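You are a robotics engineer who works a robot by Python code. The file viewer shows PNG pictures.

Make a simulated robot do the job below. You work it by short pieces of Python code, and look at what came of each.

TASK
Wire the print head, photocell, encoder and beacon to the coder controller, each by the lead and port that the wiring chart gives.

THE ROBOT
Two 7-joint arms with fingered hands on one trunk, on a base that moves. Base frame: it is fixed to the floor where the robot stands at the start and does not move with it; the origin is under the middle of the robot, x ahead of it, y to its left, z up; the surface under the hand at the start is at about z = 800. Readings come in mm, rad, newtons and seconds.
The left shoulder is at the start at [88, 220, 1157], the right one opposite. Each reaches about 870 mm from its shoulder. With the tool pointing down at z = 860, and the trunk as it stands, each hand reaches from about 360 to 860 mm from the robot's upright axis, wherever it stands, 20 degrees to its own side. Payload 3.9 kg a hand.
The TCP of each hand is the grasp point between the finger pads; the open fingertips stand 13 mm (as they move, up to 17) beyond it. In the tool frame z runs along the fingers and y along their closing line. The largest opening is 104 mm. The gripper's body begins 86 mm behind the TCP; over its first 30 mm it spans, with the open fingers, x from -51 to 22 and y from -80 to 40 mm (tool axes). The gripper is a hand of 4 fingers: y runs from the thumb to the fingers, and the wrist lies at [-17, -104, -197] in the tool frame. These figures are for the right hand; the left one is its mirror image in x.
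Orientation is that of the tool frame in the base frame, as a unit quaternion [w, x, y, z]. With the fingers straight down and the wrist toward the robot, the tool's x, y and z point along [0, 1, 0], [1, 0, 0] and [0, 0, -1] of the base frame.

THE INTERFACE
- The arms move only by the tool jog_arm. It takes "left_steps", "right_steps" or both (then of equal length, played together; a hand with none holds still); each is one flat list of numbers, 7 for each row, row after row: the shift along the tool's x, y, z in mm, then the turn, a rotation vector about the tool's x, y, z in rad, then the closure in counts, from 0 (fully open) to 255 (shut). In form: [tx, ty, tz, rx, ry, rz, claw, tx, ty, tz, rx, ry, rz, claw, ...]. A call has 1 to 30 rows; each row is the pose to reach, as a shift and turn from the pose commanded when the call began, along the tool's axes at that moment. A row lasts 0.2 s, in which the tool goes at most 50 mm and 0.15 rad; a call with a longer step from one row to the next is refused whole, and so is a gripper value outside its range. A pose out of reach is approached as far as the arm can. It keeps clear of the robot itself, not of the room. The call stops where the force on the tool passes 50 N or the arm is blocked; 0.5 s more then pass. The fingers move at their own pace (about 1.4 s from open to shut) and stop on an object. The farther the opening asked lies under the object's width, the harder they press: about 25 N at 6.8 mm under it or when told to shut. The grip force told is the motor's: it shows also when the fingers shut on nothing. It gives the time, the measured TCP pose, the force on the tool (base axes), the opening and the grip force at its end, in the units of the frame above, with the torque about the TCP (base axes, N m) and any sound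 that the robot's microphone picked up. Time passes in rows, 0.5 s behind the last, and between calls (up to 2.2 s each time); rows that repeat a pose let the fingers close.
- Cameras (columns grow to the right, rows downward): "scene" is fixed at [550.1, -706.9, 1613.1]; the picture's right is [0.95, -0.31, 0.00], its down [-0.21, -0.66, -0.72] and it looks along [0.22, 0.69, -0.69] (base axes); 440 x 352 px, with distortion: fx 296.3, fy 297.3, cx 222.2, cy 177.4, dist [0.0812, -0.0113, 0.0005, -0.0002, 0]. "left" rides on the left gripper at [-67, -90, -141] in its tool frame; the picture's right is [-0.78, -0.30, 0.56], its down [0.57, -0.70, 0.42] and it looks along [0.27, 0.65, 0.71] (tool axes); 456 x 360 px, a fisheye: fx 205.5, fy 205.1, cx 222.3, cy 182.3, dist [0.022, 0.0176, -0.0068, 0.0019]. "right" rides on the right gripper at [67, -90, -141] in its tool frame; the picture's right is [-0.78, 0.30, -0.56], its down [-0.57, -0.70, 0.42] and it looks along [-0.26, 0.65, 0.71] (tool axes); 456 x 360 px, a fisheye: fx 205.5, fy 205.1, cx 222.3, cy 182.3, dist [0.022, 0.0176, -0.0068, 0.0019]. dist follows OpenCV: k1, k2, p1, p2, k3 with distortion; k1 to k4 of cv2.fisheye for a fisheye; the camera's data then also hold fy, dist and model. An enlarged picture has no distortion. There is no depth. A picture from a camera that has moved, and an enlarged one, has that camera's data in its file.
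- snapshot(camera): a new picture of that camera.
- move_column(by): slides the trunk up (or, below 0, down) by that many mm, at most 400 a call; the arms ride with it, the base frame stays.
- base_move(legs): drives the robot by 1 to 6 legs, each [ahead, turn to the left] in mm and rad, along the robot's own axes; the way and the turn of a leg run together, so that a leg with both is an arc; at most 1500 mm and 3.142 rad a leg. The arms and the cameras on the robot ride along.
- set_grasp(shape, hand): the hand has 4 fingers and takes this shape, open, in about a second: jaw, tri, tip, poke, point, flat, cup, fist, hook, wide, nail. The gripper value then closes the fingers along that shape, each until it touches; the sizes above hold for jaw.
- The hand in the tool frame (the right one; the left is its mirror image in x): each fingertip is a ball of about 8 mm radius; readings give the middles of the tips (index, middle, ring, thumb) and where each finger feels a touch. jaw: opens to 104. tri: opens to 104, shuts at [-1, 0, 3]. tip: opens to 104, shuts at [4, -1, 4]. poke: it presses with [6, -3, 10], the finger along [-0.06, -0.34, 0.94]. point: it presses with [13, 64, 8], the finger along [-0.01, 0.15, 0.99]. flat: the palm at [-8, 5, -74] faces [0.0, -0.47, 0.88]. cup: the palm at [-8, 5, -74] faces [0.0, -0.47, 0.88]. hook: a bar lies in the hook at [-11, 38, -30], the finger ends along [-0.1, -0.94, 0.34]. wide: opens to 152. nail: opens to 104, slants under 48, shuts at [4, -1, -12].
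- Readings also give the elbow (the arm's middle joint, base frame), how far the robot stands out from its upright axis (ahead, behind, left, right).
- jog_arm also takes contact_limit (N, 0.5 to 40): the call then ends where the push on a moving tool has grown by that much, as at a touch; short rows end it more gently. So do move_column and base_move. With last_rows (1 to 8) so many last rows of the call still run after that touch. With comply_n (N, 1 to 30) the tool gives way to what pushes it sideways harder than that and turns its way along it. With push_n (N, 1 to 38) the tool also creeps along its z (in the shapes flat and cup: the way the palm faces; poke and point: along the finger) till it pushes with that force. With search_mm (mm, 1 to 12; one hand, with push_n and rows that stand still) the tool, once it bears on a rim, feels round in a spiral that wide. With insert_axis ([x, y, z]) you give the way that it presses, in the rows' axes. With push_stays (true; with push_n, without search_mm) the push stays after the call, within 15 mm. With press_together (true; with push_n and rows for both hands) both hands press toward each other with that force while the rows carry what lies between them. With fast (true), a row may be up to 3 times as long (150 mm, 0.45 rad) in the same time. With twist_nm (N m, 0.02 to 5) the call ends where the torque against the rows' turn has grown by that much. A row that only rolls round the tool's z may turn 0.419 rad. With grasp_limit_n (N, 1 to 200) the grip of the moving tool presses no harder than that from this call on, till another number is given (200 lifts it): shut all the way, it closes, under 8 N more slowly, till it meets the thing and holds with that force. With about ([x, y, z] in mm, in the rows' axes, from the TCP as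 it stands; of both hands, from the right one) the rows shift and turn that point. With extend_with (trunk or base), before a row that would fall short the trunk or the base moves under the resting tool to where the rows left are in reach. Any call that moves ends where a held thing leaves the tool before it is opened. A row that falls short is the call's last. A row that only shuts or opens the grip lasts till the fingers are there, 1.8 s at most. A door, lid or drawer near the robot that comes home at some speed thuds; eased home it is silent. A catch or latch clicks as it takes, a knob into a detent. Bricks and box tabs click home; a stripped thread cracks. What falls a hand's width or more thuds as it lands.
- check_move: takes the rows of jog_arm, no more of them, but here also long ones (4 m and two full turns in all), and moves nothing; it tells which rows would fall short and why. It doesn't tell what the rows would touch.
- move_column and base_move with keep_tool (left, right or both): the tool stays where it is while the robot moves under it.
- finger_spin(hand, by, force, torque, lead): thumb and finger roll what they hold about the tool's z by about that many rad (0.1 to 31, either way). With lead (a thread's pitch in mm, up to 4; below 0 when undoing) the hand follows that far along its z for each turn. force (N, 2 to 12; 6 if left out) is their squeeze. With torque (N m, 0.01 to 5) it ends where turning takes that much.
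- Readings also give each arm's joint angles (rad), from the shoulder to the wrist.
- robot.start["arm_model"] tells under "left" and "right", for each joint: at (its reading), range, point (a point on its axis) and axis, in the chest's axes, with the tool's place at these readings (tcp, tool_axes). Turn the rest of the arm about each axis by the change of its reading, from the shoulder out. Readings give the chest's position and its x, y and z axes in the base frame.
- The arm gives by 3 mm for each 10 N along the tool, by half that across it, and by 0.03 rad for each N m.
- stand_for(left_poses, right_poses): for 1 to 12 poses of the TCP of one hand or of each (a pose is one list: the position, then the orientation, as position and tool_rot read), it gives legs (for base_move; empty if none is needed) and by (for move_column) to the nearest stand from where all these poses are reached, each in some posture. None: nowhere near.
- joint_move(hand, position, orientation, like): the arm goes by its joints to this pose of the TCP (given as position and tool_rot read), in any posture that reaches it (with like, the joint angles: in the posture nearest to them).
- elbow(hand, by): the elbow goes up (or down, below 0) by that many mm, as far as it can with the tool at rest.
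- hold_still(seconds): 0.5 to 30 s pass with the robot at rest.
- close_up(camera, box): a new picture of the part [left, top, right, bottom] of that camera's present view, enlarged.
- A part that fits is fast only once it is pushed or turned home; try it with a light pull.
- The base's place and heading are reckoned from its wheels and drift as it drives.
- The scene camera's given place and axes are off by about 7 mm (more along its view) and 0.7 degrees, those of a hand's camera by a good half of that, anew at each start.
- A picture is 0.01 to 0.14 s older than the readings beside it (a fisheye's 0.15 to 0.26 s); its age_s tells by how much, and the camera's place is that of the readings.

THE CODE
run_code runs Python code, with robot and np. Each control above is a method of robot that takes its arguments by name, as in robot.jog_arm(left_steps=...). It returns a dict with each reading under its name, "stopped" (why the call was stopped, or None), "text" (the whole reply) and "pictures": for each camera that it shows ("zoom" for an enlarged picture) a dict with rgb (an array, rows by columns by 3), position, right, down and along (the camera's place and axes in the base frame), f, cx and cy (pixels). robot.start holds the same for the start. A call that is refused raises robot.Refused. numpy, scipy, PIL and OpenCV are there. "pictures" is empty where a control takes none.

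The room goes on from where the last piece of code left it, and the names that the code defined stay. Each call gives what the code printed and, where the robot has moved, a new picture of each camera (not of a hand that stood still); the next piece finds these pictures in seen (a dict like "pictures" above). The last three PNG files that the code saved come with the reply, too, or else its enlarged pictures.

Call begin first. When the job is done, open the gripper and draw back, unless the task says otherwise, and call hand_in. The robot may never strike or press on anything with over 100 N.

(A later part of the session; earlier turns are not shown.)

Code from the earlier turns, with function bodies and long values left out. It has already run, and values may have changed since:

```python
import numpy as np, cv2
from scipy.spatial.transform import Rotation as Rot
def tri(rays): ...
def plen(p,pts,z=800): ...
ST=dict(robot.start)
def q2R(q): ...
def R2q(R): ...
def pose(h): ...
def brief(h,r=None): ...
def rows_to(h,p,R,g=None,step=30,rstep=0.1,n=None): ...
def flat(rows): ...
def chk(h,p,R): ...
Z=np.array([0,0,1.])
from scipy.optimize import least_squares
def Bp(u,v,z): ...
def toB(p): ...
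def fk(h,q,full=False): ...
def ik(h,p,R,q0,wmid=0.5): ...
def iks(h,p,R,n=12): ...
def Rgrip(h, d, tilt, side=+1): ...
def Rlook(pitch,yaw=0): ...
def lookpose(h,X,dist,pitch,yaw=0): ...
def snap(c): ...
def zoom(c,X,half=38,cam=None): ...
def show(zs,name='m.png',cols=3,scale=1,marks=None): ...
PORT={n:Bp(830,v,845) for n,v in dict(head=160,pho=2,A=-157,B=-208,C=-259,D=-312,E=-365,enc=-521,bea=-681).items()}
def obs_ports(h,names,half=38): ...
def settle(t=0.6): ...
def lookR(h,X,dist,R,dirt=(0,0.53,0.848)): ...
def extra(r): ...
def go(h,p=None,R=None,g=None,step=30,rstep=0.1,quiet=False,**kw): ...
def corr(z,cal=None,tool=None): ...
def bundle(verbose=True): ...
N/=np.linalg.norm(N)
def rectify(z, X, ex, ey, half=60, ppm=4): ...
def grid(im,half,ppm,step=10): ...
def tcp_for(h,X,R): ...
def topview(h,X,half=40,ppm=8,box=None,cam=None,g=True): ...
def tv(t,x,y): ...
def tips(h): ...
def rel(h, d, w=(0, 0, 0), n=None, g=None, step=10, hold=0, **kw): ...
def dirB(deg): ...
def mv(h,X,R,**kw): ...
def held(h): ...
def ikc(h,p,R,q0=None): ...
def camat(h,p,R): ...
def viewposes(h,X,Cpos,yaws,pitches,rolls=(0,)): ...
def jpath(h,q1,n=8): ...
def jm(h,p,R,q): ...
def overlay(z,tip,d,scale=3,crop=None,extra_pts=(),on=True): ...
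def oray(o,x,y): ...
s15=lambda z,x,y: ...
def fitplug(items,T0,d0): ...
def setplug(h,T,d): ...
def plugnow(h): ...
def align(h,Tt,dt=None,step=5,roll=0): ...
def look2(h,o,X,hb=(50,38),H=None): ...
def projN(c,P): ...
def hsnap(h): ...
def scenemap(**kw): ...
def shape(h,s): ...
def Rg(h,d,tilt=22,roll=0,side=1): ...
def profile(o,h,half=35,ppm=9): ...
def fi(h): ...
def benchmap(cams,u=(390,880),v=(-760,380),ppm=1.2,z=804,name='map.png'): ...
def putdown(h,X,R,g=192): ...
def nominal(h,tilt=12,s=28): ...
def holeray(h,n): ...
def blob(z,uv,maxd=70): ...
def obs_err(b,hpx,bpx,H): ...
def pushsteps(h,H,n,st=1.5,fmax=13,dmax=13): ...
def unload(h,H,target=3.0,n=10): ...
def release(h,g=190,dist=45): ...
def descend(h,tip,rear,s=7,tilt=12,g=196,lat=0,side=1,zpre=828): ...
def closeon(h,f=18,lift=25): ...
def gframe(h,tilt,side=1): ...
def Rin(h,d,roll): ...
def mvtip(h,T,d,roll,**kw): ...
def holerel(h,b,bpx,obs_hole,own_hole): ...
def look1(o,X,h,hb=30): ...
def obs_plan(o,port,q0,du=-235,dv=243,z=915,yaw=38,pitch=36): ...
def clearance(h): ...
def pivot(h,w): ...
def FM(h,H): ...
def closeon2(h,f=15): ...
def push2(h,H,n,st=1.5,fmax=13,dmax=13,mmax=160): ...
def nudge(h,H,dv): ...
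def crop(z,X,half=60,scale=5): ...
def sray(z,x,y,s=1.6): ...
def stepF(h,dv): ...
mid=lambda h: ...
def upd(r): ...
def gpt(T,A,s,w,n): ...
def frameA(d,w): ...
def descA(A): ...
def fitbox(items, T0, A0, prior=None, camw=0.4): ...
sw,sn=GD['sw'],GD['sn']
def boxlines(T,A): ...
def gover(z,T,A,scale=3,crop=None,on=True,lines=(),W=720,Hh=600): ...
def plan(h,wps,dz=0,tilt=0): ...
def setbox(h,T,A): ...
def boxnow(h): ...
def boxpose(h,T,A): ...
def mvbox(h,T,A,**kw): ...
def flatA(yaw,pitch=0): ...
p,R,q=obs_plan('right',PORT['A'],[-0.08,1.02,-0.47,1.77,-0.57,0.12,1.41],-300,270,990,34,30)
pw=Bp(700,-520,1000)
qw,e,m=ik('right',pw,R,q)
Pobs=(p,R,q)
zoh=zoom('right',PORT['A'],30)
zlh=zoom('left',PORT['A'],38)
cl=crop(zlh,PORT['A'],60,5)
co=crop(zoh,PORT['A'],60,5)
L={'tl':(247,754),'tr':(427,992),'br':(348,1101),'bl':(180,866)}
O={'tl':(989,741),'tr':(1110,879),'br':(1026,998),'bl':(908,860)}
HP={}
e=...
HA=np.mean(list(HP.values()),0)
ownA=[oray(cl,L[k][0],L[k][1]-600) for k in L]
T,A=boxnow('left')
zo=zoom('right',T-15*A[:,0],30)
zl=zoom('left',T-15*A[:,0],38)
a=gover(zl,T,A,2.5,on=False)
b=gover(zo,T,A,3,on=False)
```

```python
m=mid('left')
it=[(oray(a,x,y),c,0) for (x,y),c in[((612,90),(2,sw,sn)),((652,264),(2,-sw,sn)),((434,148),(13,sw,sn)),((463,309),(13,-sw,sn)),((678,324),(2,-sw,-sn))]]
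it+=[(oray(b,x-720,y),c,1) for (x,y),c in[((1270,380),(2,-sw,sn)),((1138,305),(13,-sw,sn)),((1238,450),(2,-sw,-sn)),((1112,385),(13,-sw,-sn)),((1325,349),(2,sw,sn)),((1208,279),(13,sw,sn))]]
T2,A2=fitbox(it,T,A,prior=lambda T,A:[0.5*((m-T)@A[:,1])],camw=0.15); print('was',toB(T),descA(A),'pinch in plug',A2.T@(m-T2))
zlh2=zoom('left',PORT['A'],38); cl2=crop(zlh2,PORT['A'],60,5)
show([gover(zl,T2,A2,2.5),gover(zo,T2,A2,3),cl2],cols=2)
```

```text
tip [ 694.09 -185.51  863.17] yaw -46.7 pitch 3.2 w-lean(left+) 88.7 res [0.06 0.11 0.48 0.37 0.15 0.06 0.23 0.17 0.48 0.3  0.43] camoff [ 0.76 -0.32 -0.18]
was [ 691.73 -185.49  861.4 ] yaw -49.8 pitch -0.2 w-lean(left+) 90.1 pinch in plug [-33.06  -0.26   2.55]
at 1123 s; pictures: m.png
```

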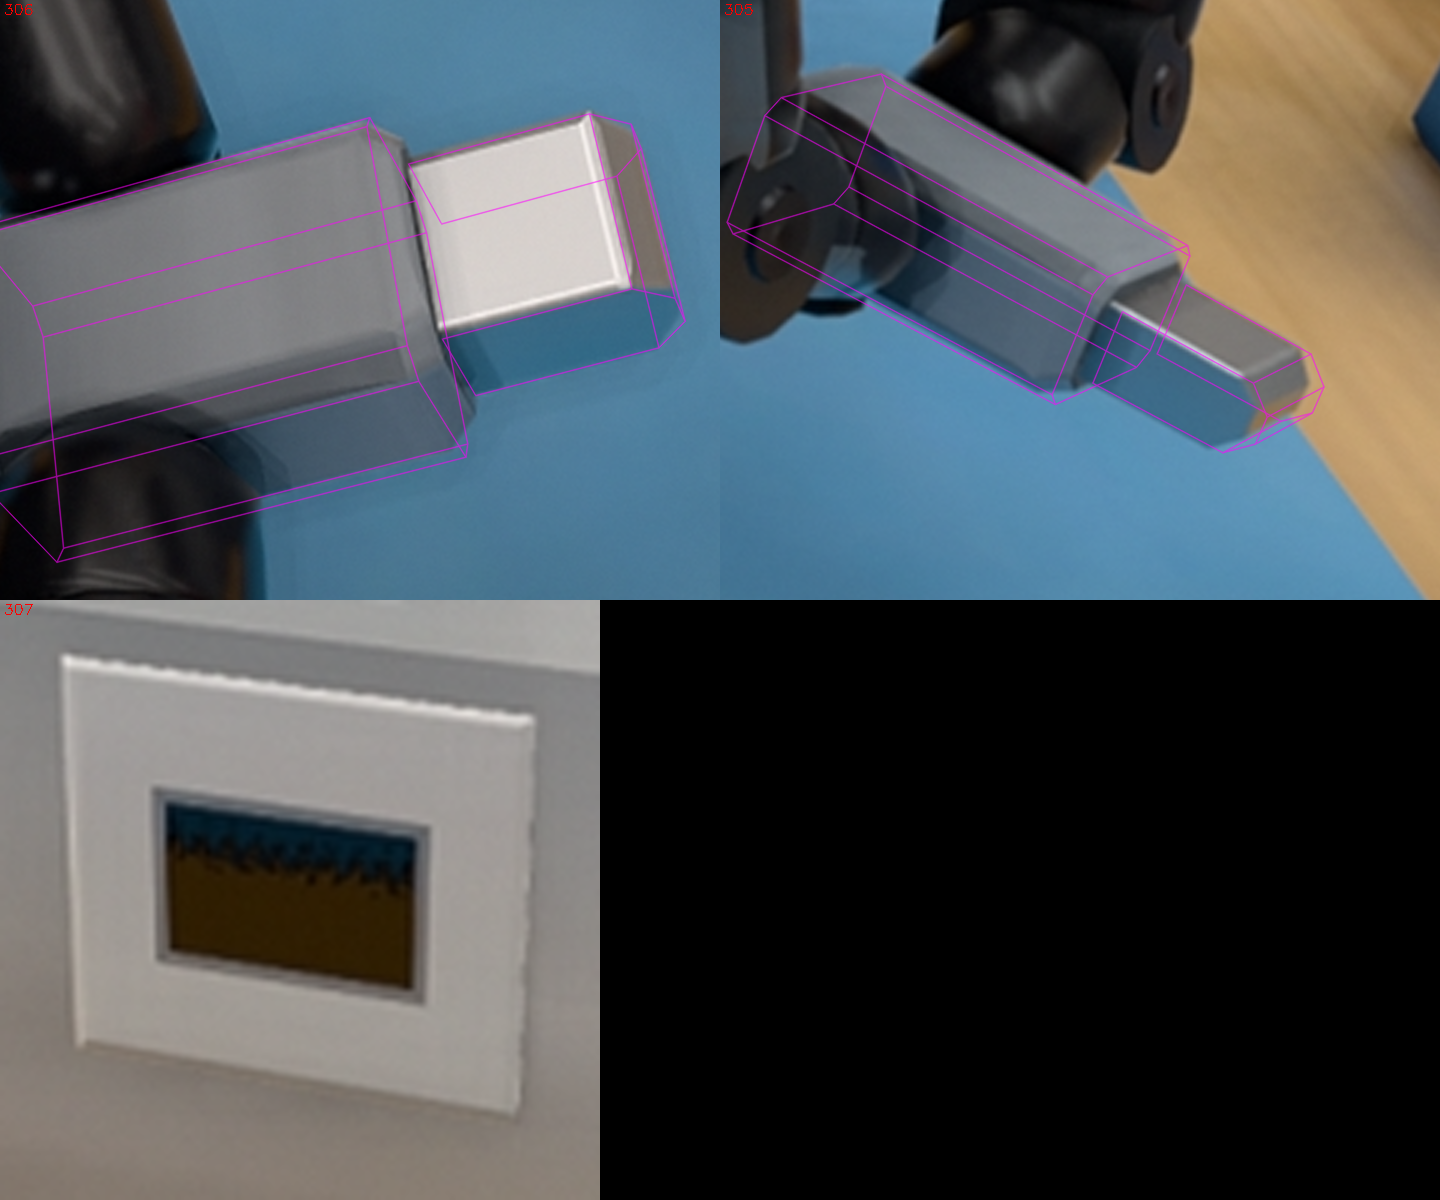

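```python
setbox('left',T2,A2)
L2={'tl':(165,802),'tr':(417,839),'br':(413,991),'bl':(170,950)}
pts=[]
for i,k in enumerate(L2):
    X,e=tri([ownA[i],oray(cl2,L2[k][0],L2[k][1]-600)]); pts.append(X); print(k,toB(X),e)
HA2=np.mean(pts,0); print(toB(HA2))
HA=Bp(835,-156,850.5)
An=frameA(N,np.cross(Z,N))
r=mvbox('left',HA-N*100+Z*5,An,step=12,rstep=0.08)
r=mvbox('left',HA-N*45,An,step=8); settle()
T,A=boxnow('left'); zl=zoom('left',T+8*N,50); zo=zoom('right',T,30)
def holelines(H,w=6.55,n=4.6): Lf=np.cross(Z,N); return [[H+a*w*Lf+b*n*Z for a,b in[(1,1),(1,-1),(-1,-1),(-1,1),(1,1)]],[H+a*12*Lf+b*12*Z for a,b in[(1,1),(1,-1),(-1,-1),(-1,1),(1,1)]]]
a=gover(zl,T,A,2.4,crop=T+8*N,lines=holelines(HA),W=1000,Hh=700); b=gover(zo,T,A,2.2,crop=T+8*N,lines=holelines(HA),W=1000,Hh=700); show([a,b],cols=1)
```

```text
tl [ 834.31 -149.09  855.2 ] [0.85, 0.85]
tr [ 834.3  -162.26  855.31] [0.84, 0.84]
br [ 834.37 -162.22  846.23] [0.84, 0.84]
bl [ 834.34 -149.13  846.25] [0.78, 0.78]
[ 834.33 -155.68  850.75]
left B [ 698.48 -155.1   845.5 ] err 1.8 0.005 F [-0.72  0.85 -0.4 ] gap 10.8 grip 15.0 q [ 1.44  0.55 -1.69  1.44 -1.92  1.72 -0.06] elb [ 557.   14. 1200.]  
left B [ 755.89 -153.16  840.6 ] err 1.3 0.003 F [-1.14  1.14 -0.1 ] gap 10.8 grip 14.8 q [ 1.44  0.46 -1.69  1.19 -1.93  1.67 -0.23] elb [ 560.   -7. 1191.]
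at 1129 s; pictures: scene, left, m.png
```

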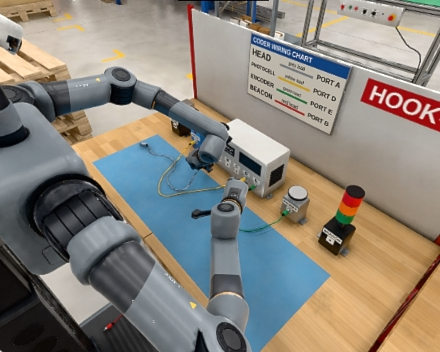

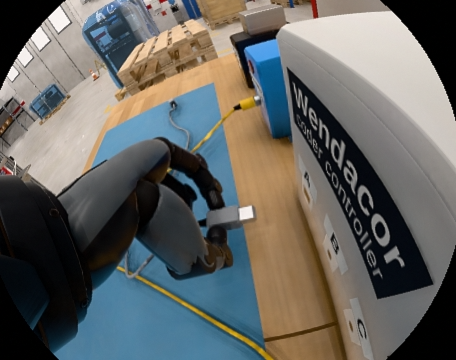

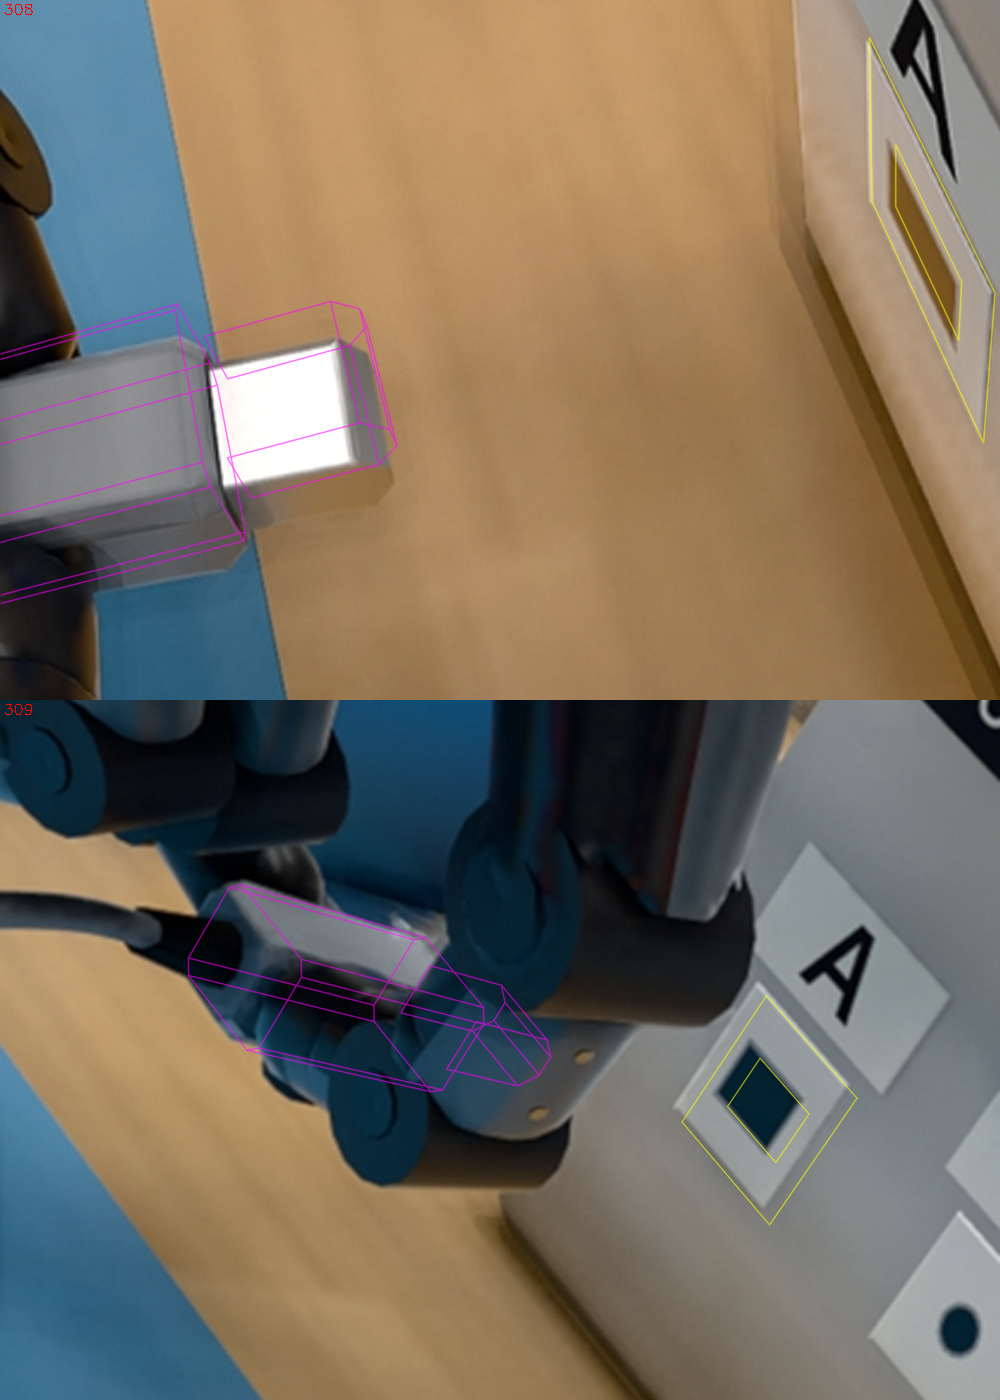

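```python
def look4(h,o,H,sc=3.0):
    T,A=boxnow(h); zl=zoom(h,T-10*A[:,0],38); zh=zoom(h,H,38); zo=zoom(o,T-20*A[:,0],30); zoh=zoom(o,H,30)
    a=gover(zl,T,A,sc*0.8,crop=T-12*A[:,0],on=False); ah=gover(zh,T,A,sc*0.8,crop=H,on=False); b=gover(zo,T,A,sc,crop=T-22*A[:,0],on=False); bh=gover(zoh,T,A,sc,crop=H,on=False)
    show([a,ah,b,bh],cols=2); return a,ah,b,bh
settle(); fi('left'); a,ah,b,bh=look4('left','right',HA)
```

```text
tips [-8.3, 10.8, -11.8] [-0.2, -16.0, -12.7] touch [[-4.4, 5.3, -8.2], None, None, [-2.0, -10.0, -9.9]]
at 1130 s; pictures: scene, m.png
```

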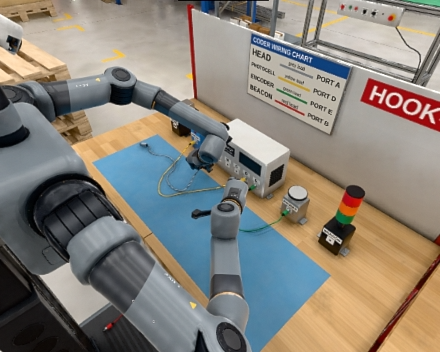

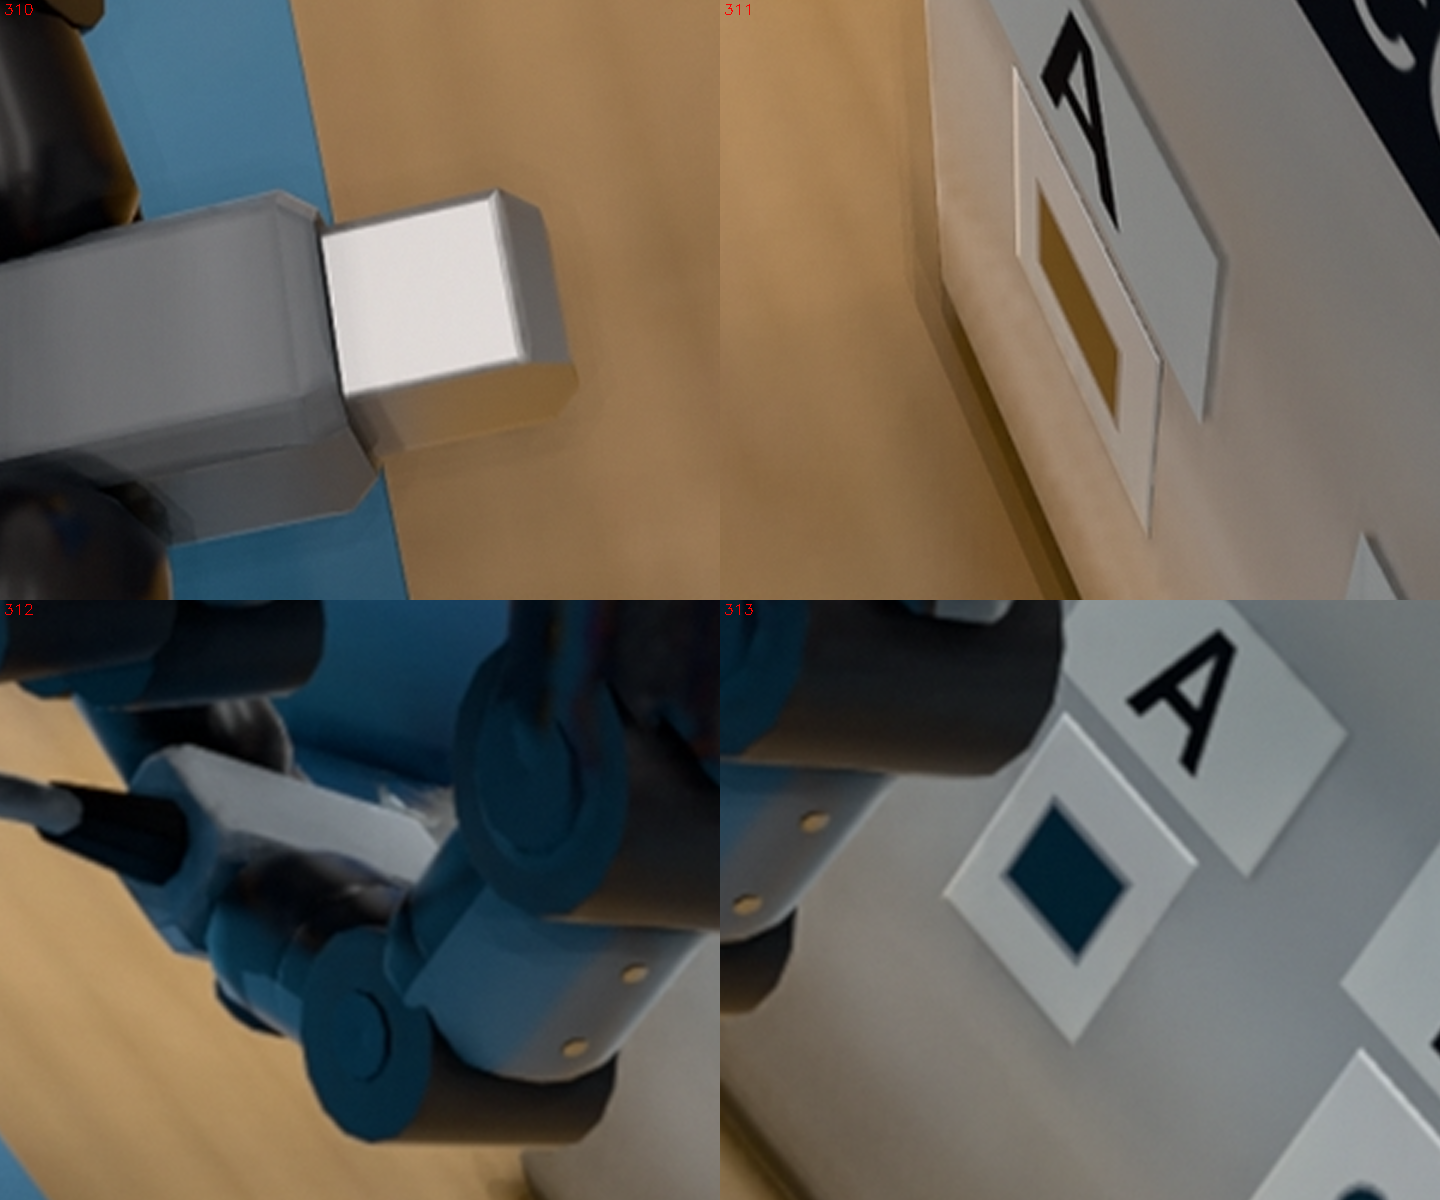

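```python
Lf=np.cross(Z,N)
def joint(own,ownH,obs,obsE,obsH,T0,A0,H0,m,pin=(-33,0,2.5),su=0.8,spin=(0.7,0.9,0.5)):
    def un(x): return T0+x[:3],Rot.from_rotvec(x[3:6]).as_matrix()@A0,H0+x[6:9],x[9:12]
    def f(x):
        T,A,H,off=un(x); res=[]
        for (o,r),c in own: res+=list(np.cross(gpt(T,A,*c)-o,r)/0.2)
        for (o,r),c in obs: res+=list(np.cross(gpt(T,A,*c)-o-off,r)/0.35)
        for (o,r),(w,n) in obsE:
            k=np.cross(r,A[:,0]); k/=np.linalg.norm(k); res.append((gpt(T,A,20,w,n)-o-off)@k/0.3)
        for (o,r),(w,n) in ownH: res+=list(np.cross(H+w*Lf+n*Z-o,r)/0.25)
        for (o,r),(w,n) in obsH: res+=list(np.cross(H+w*Lf+n*Z-o-off,r)/0.3)
        res+=list(off/2.5); res+=list((A.T@(m-T)-np.array(pin))/np.array(spin)); res.append((H-H0)@N/su)
        return np.array(res)
    s=least_squares(f,np.zeros(12),x_scale=[1,1,1,.05,.05,.05]+[1]*6); T,A,H,off=un(s.x)
    print('tip',toB(T),descA(A),'H',toB(H),'off',toB(off),'pinch',A.T@(m-T),'rms %.2f'%np.sqrt(np.mean(s.fun**2)),'tip-H',np.c_[N,Lf,Z].T@(T-H)); return T,A,H
HC=[(6.55,4.6),(-6.55,4.6),(-6.55,-4.6),(6.55,-4.6)]
own=[(oray(a,x,y),c) for (x,y),c in[((498,191),(2,sw,sn)),((526,361),(2,-sw,sn)),((322,235),(13,sw,sn)),((344,396),(13,-sw,sn)),((555,416),(2,-sw,-sn))]]
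ownH=[(oray(ah,x-720,y),c) for (x,y),c in zip([(1039,192),(1118,355),(1116,421),(1040,264)],HC)]
obsH=[(oray(bh,x-720,y-600),c) for (x,y),c in zip([(1055,802),(1127,885),(1077,955),(1006,874)],HC)]
obsE=[(oray(b,x,y-600),(7.2,6.8)) for x,y in[(200,748),(420,836)]]
obs=[(oray(b,62,812-600),(51,0,0))]
T,A=boxnow('left'); T,A,H=joint(own,ownH,[],obsE,obsH,T,A,Bp(834.5,-155.7,850.7),mid('left'))
show([gover(a['z'],T,A,2.4),gover(b['z'],T,A,3)])
```

```text
tip [ 790.15 -157.41  848.94] yaw -1.6 pitch -3.4 w-lean(left+) 91.9 H [ 834.3  -157.21  852.04] off [ 1.75 -2.01  0.03] pinch [-33.39   1.08   2.88] rms 0.58 tip-H [-44.15   0.09  -3.1 ]
at 1130 s; pictures: m.png
```

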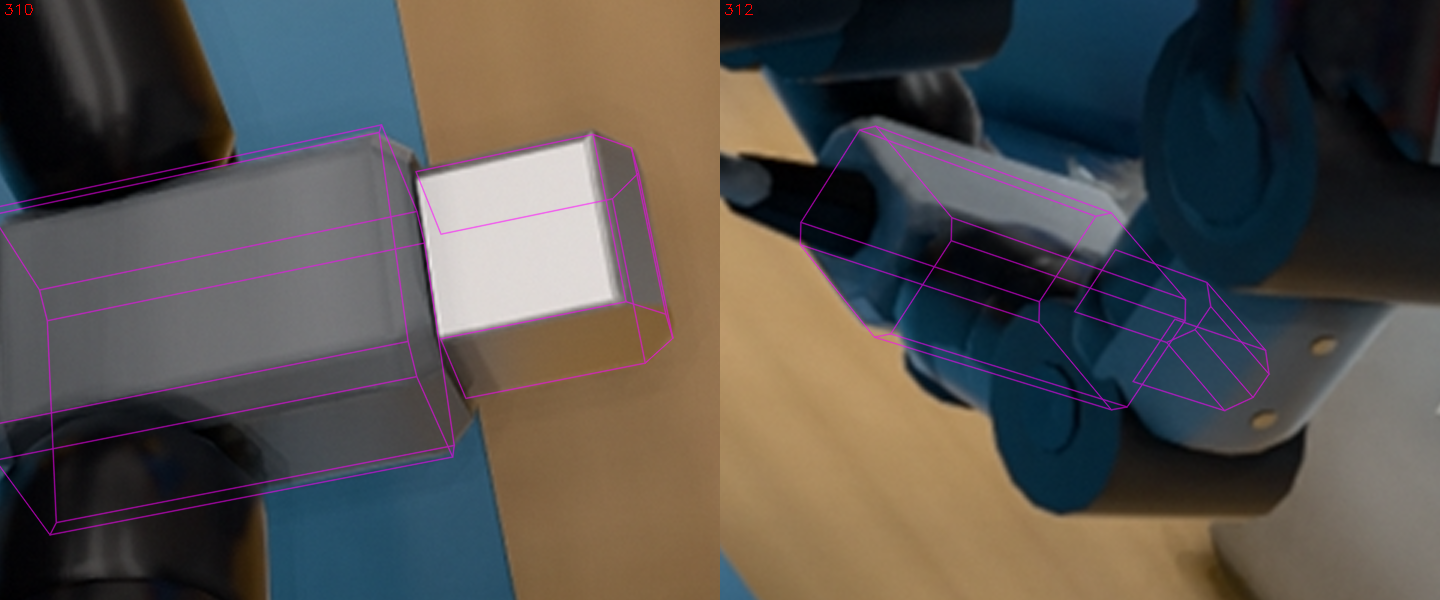

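```python
setbox('left',T,A); HA=H.copy()
r=mvbox('left',HA-N*40,An,step=4,rstep=0.03)
r=mvbox('left',HA-N*14,An,step=4,rstep=0.03,contact_limit=2.5); settle()
zc=b['z']; dv=-np.array(zc['right'])*45-np.array(zc['down'])*25; print(toB(dv))
r=rel('right',dv,step=12); settle(); print(toB(boxnow('left')[0]-HA))
a,ah,b,bh=look4('left','right',HA)
```

```text
left B [ 760.73 -154.04  841.6 ] err 0.5 0.009 F [ 0.74 -0.32 -0.2 ] gap 10.8 grip 15.2 q [ 1.44  0.43 -1.7   1.16 -1.96  1.69 -0.16] elb [ 560.  -15. 1190.]  
left B [ 786.22 -153.98  840.6 ] err 1.4 0.002 F [-0.84 -0.18 -0.4 ] gap 10.8 grip 15.5 q [ 1.44  0.39 -1.7   1.04 -1.97  1.66 -0.23] elb [ 562.  -30. 1185.]  
[-18.85  46.75 -10.41]
right B [ 676.6  -351.35  903.3 ] F [-0.24  0.97  0.7 ] gap 26.4 grip 0.1  
[-14.47  -0.39  -1.15]
at 1136 s; pictures: scene, right, left, m.png
```

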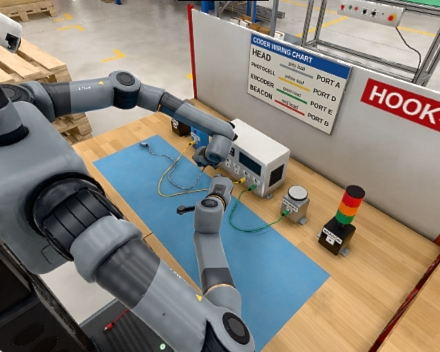

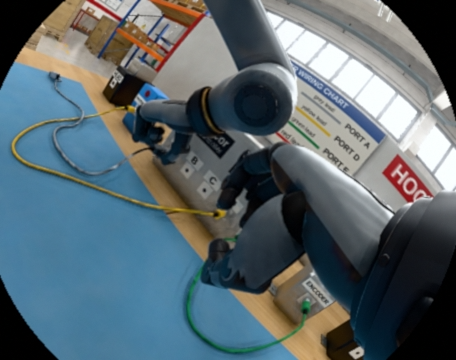

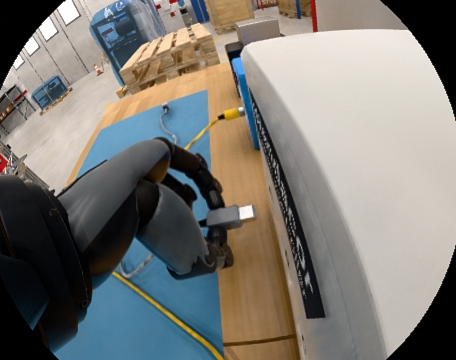

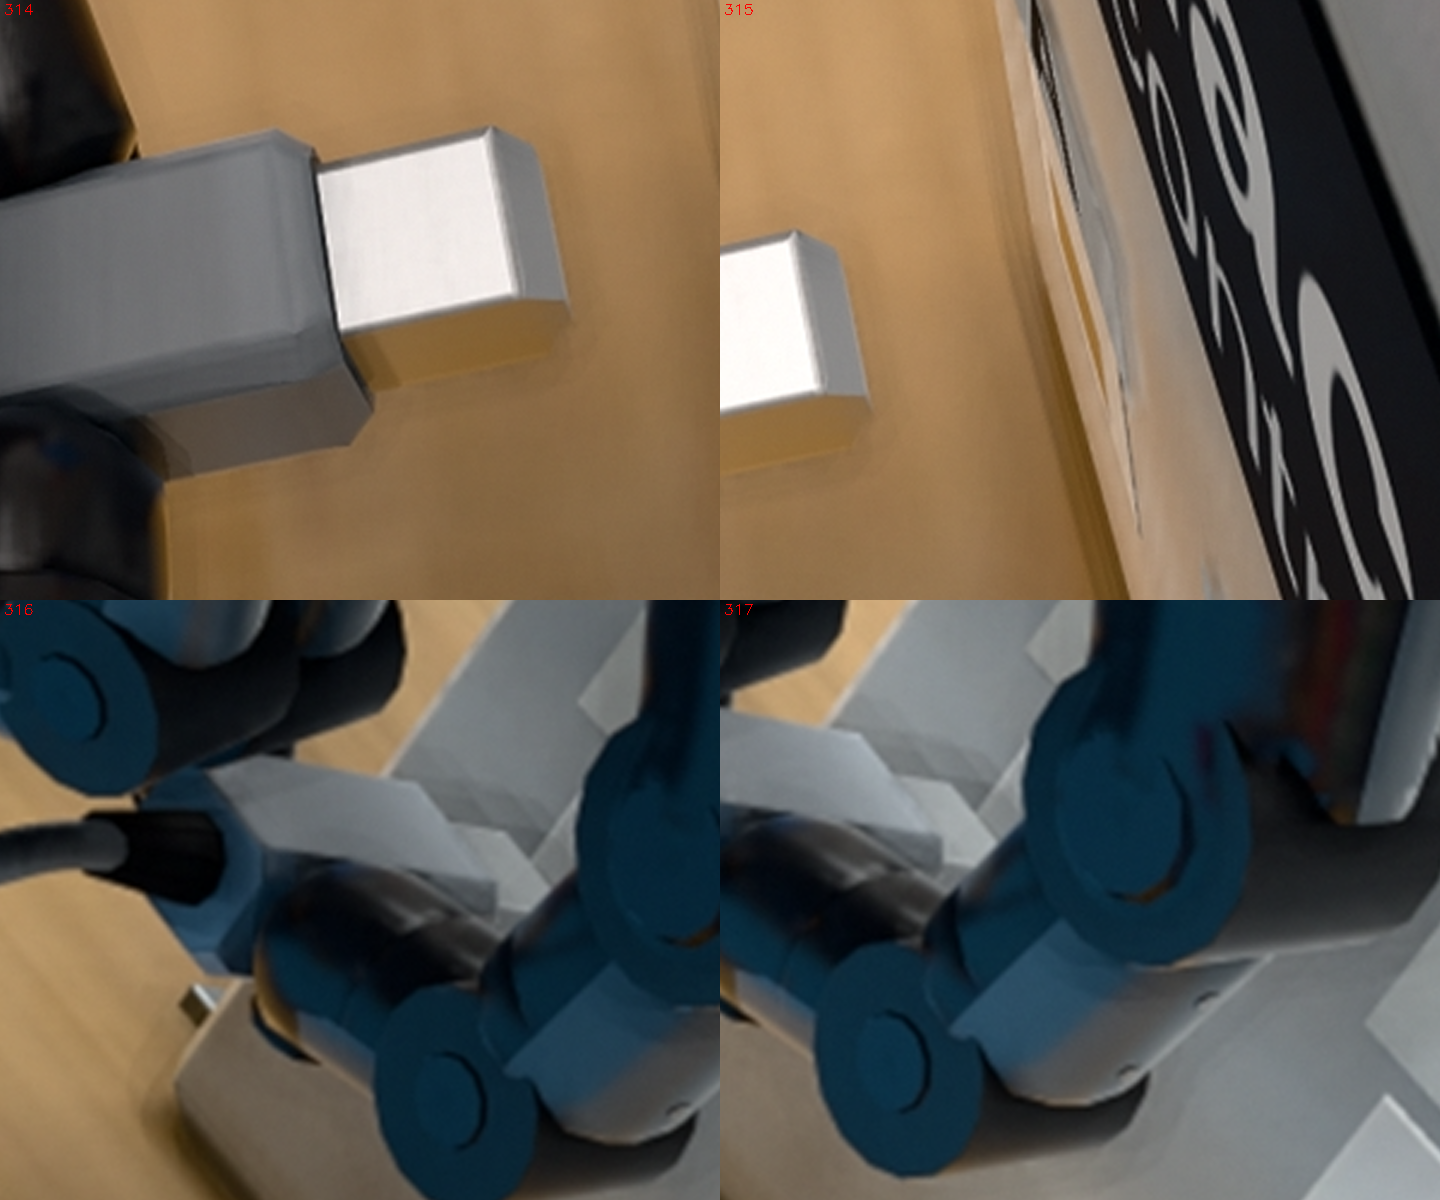

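```python
own=[(oray(a,x,y),c) for (x,y),c in[((492,127),(2,sw,sn)),((521,296),(2,-sw,sn)),((318,172),(13,sw,sn)),((339,334),(13,-sw,sn)),((543,354),(2,-sw,-sn))]]
ownH=[(oray(ah,1053-720,185),HC[0]),(oray(ah,1107-720,402),HC[2])]
obsH=[(oray(bh,1387-720,1097-600),(-40,12))]
obsE=[(oray(b,x,y-600),(7.2,6.8)) for x,y in[(262,757),(412,782)]]
obs=[(oray(b,500,831-600),(2,sw,sn))]
T,A=boxnow('left'); T,A,H=joint(own,ownH,obs,obsE,obsH,T,A,HA,mid('left'))
show([gover(ah['z'],T,A,2.4,crop=T,lines=holelines(H)),gover(b['z'],T,A,3,crop=T,lines=holelines(H))])
```

```text
tip [ 820.01 -156.6   852.46] yaw 0.2 pitch 3.0 w-lean(left+) 90.8 H [ 834.63 -154.73  848.66] off [ 0.69  0.38 -0.65] pinch [-33.48  -0.03   2.92] rms 0.97 tip-H [-14.63  -1.77   3.8 ]
at 1136 s; pictures: m.png
```

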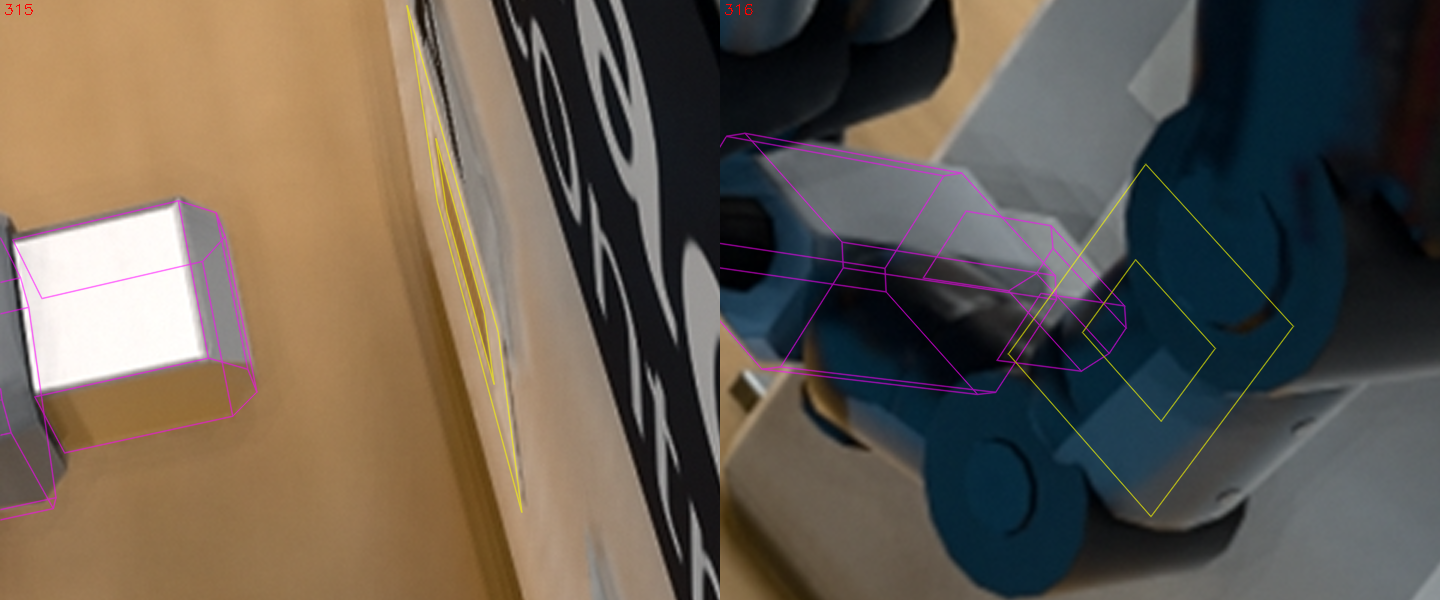

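```python
bb=gover(b['z'],T,A,3,crop=T,on=False); bb2=gover(b['z'],T,A,6,crop=T,on=False,W=1000,Hh=800); show([bb2])
o,r_=oray(bh,1387-720,1097-600); s=((H-o)@N)/(r_@N); print('B corner on plane',np.c_[N,Lf,Z].T@(o+s*r_-H))
for x,y in[(1128-720,88)]:
    o,r_=oray(bb,x,y); s=((H-o)@N)/(r_@N); print('label corner on plane',np.c_[N,Lf,Z].T@(o+s*r_-H))
```

```text
B corner on plane [  0.   -40.12  12.49]
label corner on plane [ 0.   18.63 15.92]
at 1136 s; pictures: m.png
```

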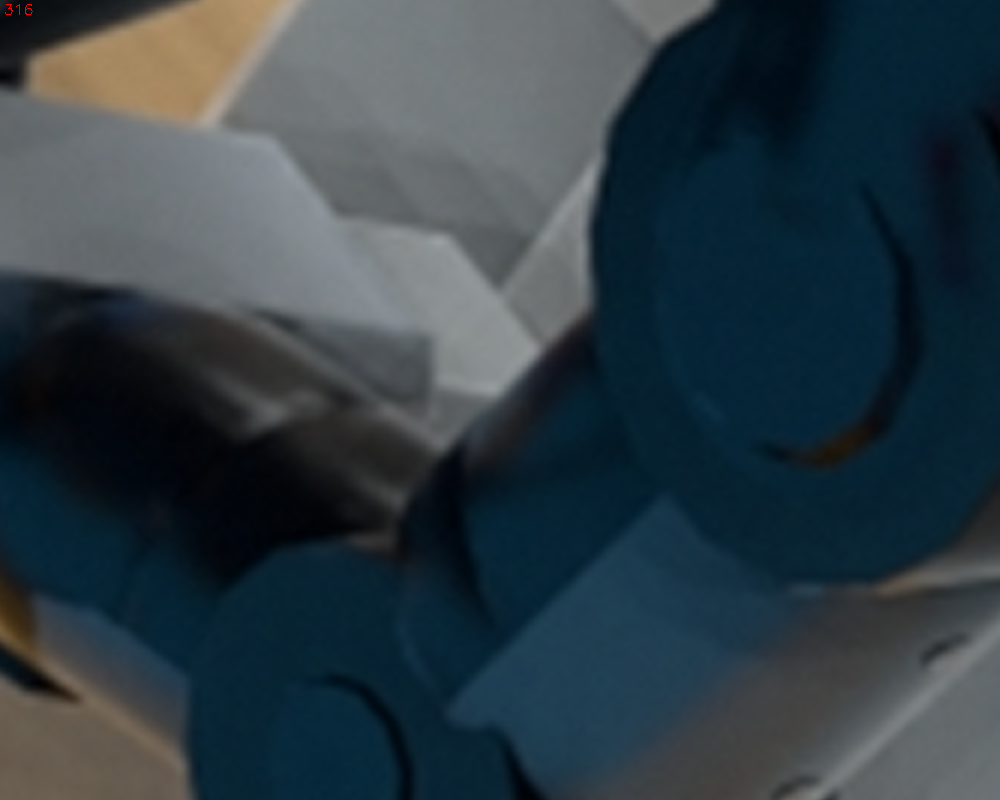

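```python
setbox('left',T,A); HA=H.copy()
r=mvbox('left',HA-N*12+Z*0.5,An,step=2,rstep=0.02); settle()
e=HA-N*5+Z*0.4-boxnow('left')[0]; r=rel('left',e,step=1.5,contact_limit=2); settle(); print(toB(boxnow('left')[0]-HA),descA(boxnow('left')[1]),toB(ST['left_mean force']))
T,A=boxnow('left'); zl=zoom('left',T,38); zo=zoom('right',T,30)
a=gover(zl,T,A,3,crop=T,on=False); b=gover(zo,T,A,5,crop=T,on=False); show([a,b])
```

```text
left B [ 788.96 -151.89  839.3 ] err 1.0 0.003 F [ 0.3  -0.56  0.6 ] gap 10.8 grip 14.9 q [ 1.43  0.36 -1.7   0.97 -1.95  1.67 -0.3 ] elb [ 558.  -38. 1184.]  
left B [ 794.03 -151.23  839.6 ] F [-1.19 -0.25  0.  ] gap 10.8 grip 14.5  
[-6.13  0.86  0.96] yaw 0.3 pitch 0.1 w-lean(left+) 90.1 [-0.17 -0.04  0.04]
at 1139 s; pictures: scene, left, m.png
```

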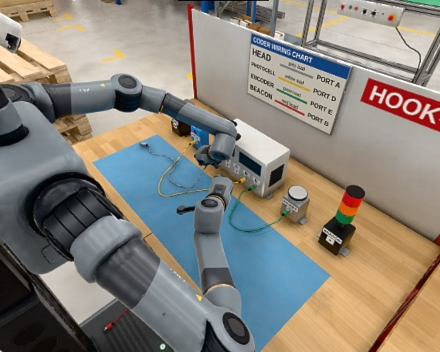

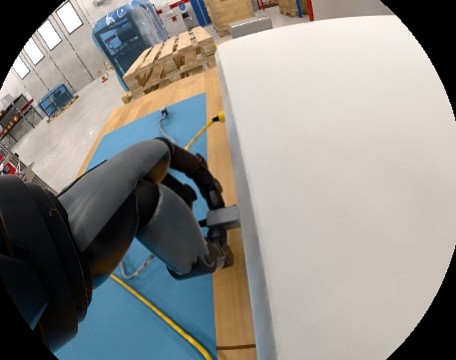

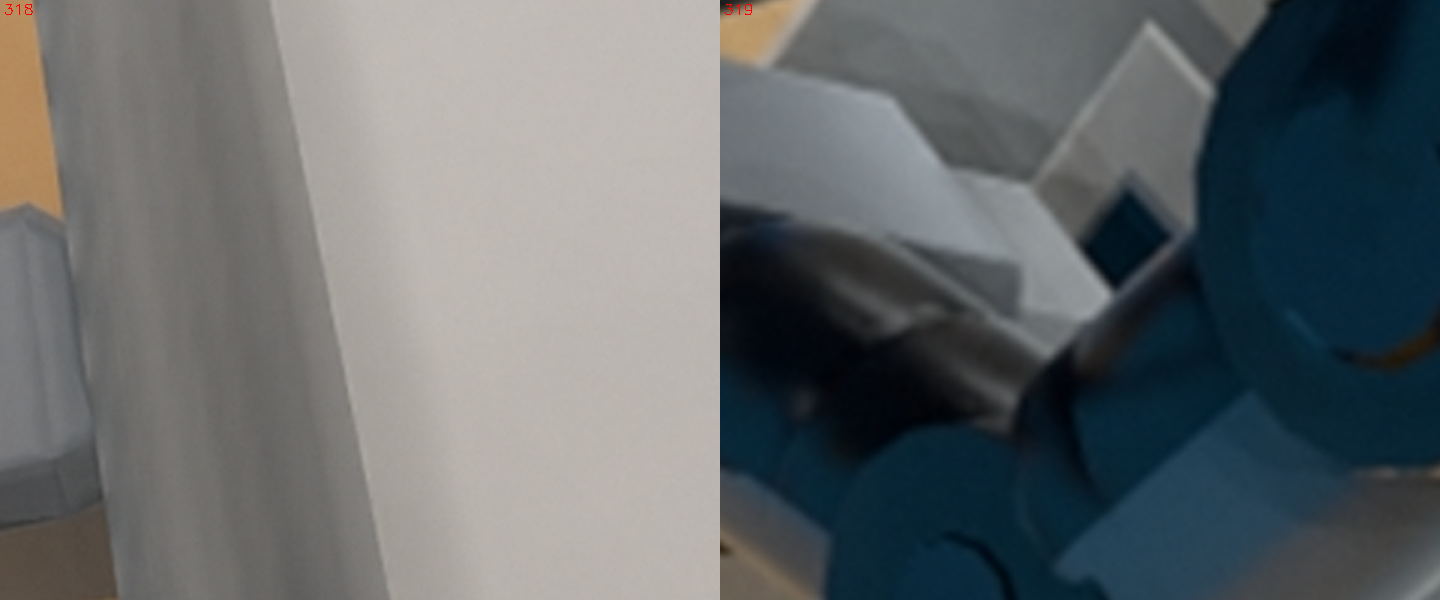

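```python
def cornererr(b,hpx,ppx,H,hc=(6.55,4.6),pc=(5.8,3.85)):
    o,rh=oray(b,*hpx); _,rp=oray(b,*ppx); Hc=H+hc[0]*Lf+hc[1]*Z; Hc=o+rh*((Hc-o)@rh); Tg=Hc+(pc[0]-hc[0])*Lf+(pc[1]-hc[1])*Z
    n=np.cross(rh,N); n/=np.linalg.norm(n); n*=np.sign(n[2]); s=np.linalg.lstsq(np.c_[rp,N],Tg-o,rcond=None)[0]; e=(o+rp*s[0]-Tg)@n
    print('offset %.2f along'%e,toB(n),'corner %.1f before the plane if in line'%s[1]); return e,n
e,n=cornererr(b,(1130-720,183),(1031-720,185),HA)
```

```text
offset -0.35 along [-0.    0.49  0.87] corner 8.4 before the plane if in line
at 1139 s; pictures: none, as the robot has not moved
```

```python
r=rel('left',N*9-Lf*0.5,step=0.8,contact_limit=2.5); settle(); print(toB(boxnow('left')[0]-HA),toB(ST['left_mean force'])); fi('left')
T,A=boxnow('left'); zo=zoom('right',T,30); b=gover(zo,T,A,5,crop=HA,on=False); show([b])
```

```text
left B [ 804.25 -152.02  839.8 ] F [-1.19 -0.25 -0.2 ] gap 10.8 grip 15.1  
[ 4.12 -0.07  1.13] [-1.15  0.36  0.16]
   tips [-8.3, 10.8, -11.8] [-0.2, -16.0, -12.7] touch [[-5.1, 5.3, -8.1], None, None, [-1.8, -10.3, -10.0]]
at 1142 s; pictures: scene, left, m.png
```

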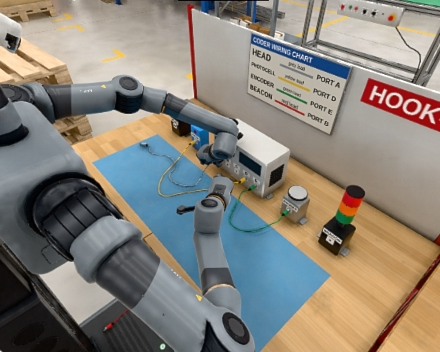

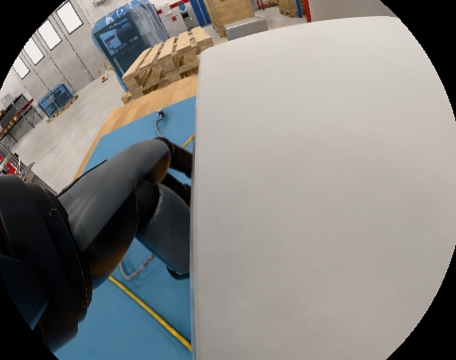

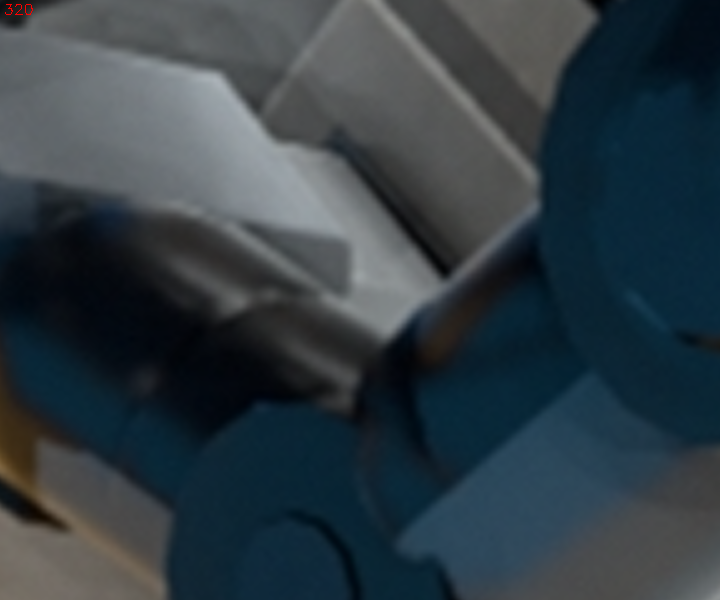

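```python
r=rel('left',[0,0,0],n=1,g=255,hold=3,grasp_limit_n=22); print(toB(ST['left_mean force']))
pushsteps('left',HA,8,st=1.5,fmax=13,dmax=16); fi('left')
zo=zoom('right',HA,30); b=gover(zo,T,A,5,crop=HA,on=False); show([b])
```

```text
left B [ 804.27 -152.47  839.8 ] F [-1.72  0.3   0.  ] gap 10.5 grip 22.5  
[-1.85 -0.15  0.06]
tip-H [ 4.5  -0.45  1.23] F [-3.35 -0.04  0.02] gap 10.5 grip 21.6  
tip-H [3.33 0.3  0.99] F [-4.7  -0.13 -0.45] gap 10.5 grip 21.9  
tip-H [3.82 0.5  1.4 ] F [-7.48  0.57  0.13] gap 10.5 grip 21.8  
tip-H [5.93 0.36 0.8 ] F [-7.77  0.26 -0.27] gap 10.5 grip 22.0  
tip-H [7.12 0.83 1.4 ] F [-6.81  0.64  0.13] gap 10.4 grip 22.1  
tip-H [ 8.45 -0.7   1.69] F [-8.06 -0.06  0.23] gap 10.4 grip 22.3  
tip-H [ 9.52 -0.5   1.19] F [-10.19  -0.28   0.01] gap 10.4 grip 21.5  
tip-H [10.62 -0.98  1.79] F [-11.1   -0.19  -0.35] gap 10.4 grip 22.0  
   tips [-8.3, 10.8, -11.8] [0.6, -16.2, -12.7] touch [[-4.4, 6.3, -8.0], None, None, [-1.5, -10.6, -8.7]]
at 1153 s; pictures: scene, left, m.png
```

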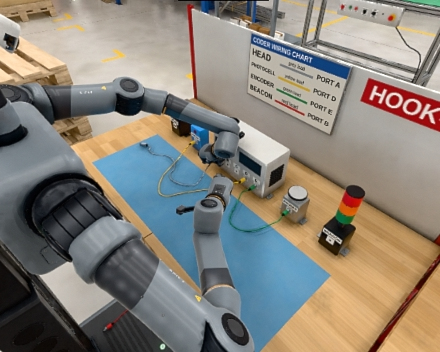

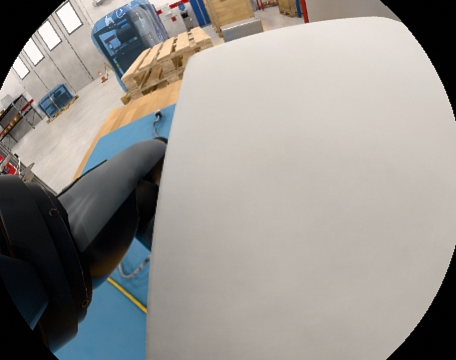

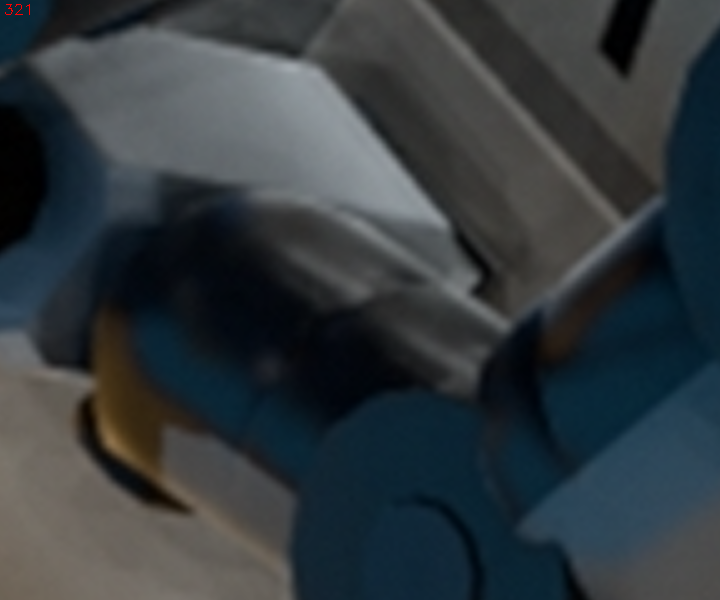

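```python
pushsteps('left',HA,6,st=1.5,fmax=18,dmax=17); fi('left')
zo=zoom('right',HA,30); b=gover(zo,T,A,5,crop=HA,on=False); show([b])
```

```text
tip-H [13.38 -0.31  1.57] F [-10.47  -0.68  -0.31] gap 10.1 grip 21.8  
tip-H [14.3  -0.71  1.97] F [-9.37 -0.23  0.11] gap 10.1 grip 21.9  ['heard: snap']
   tips [-8.3, 10.8, -11.8] [0.6, -16.2, -12.7] touch [[-5.6, 5.9, -8.9], None, None, [-0.6, -9.7, -9.2]]
at 1155 s; pictures: scene, left, m.png
```

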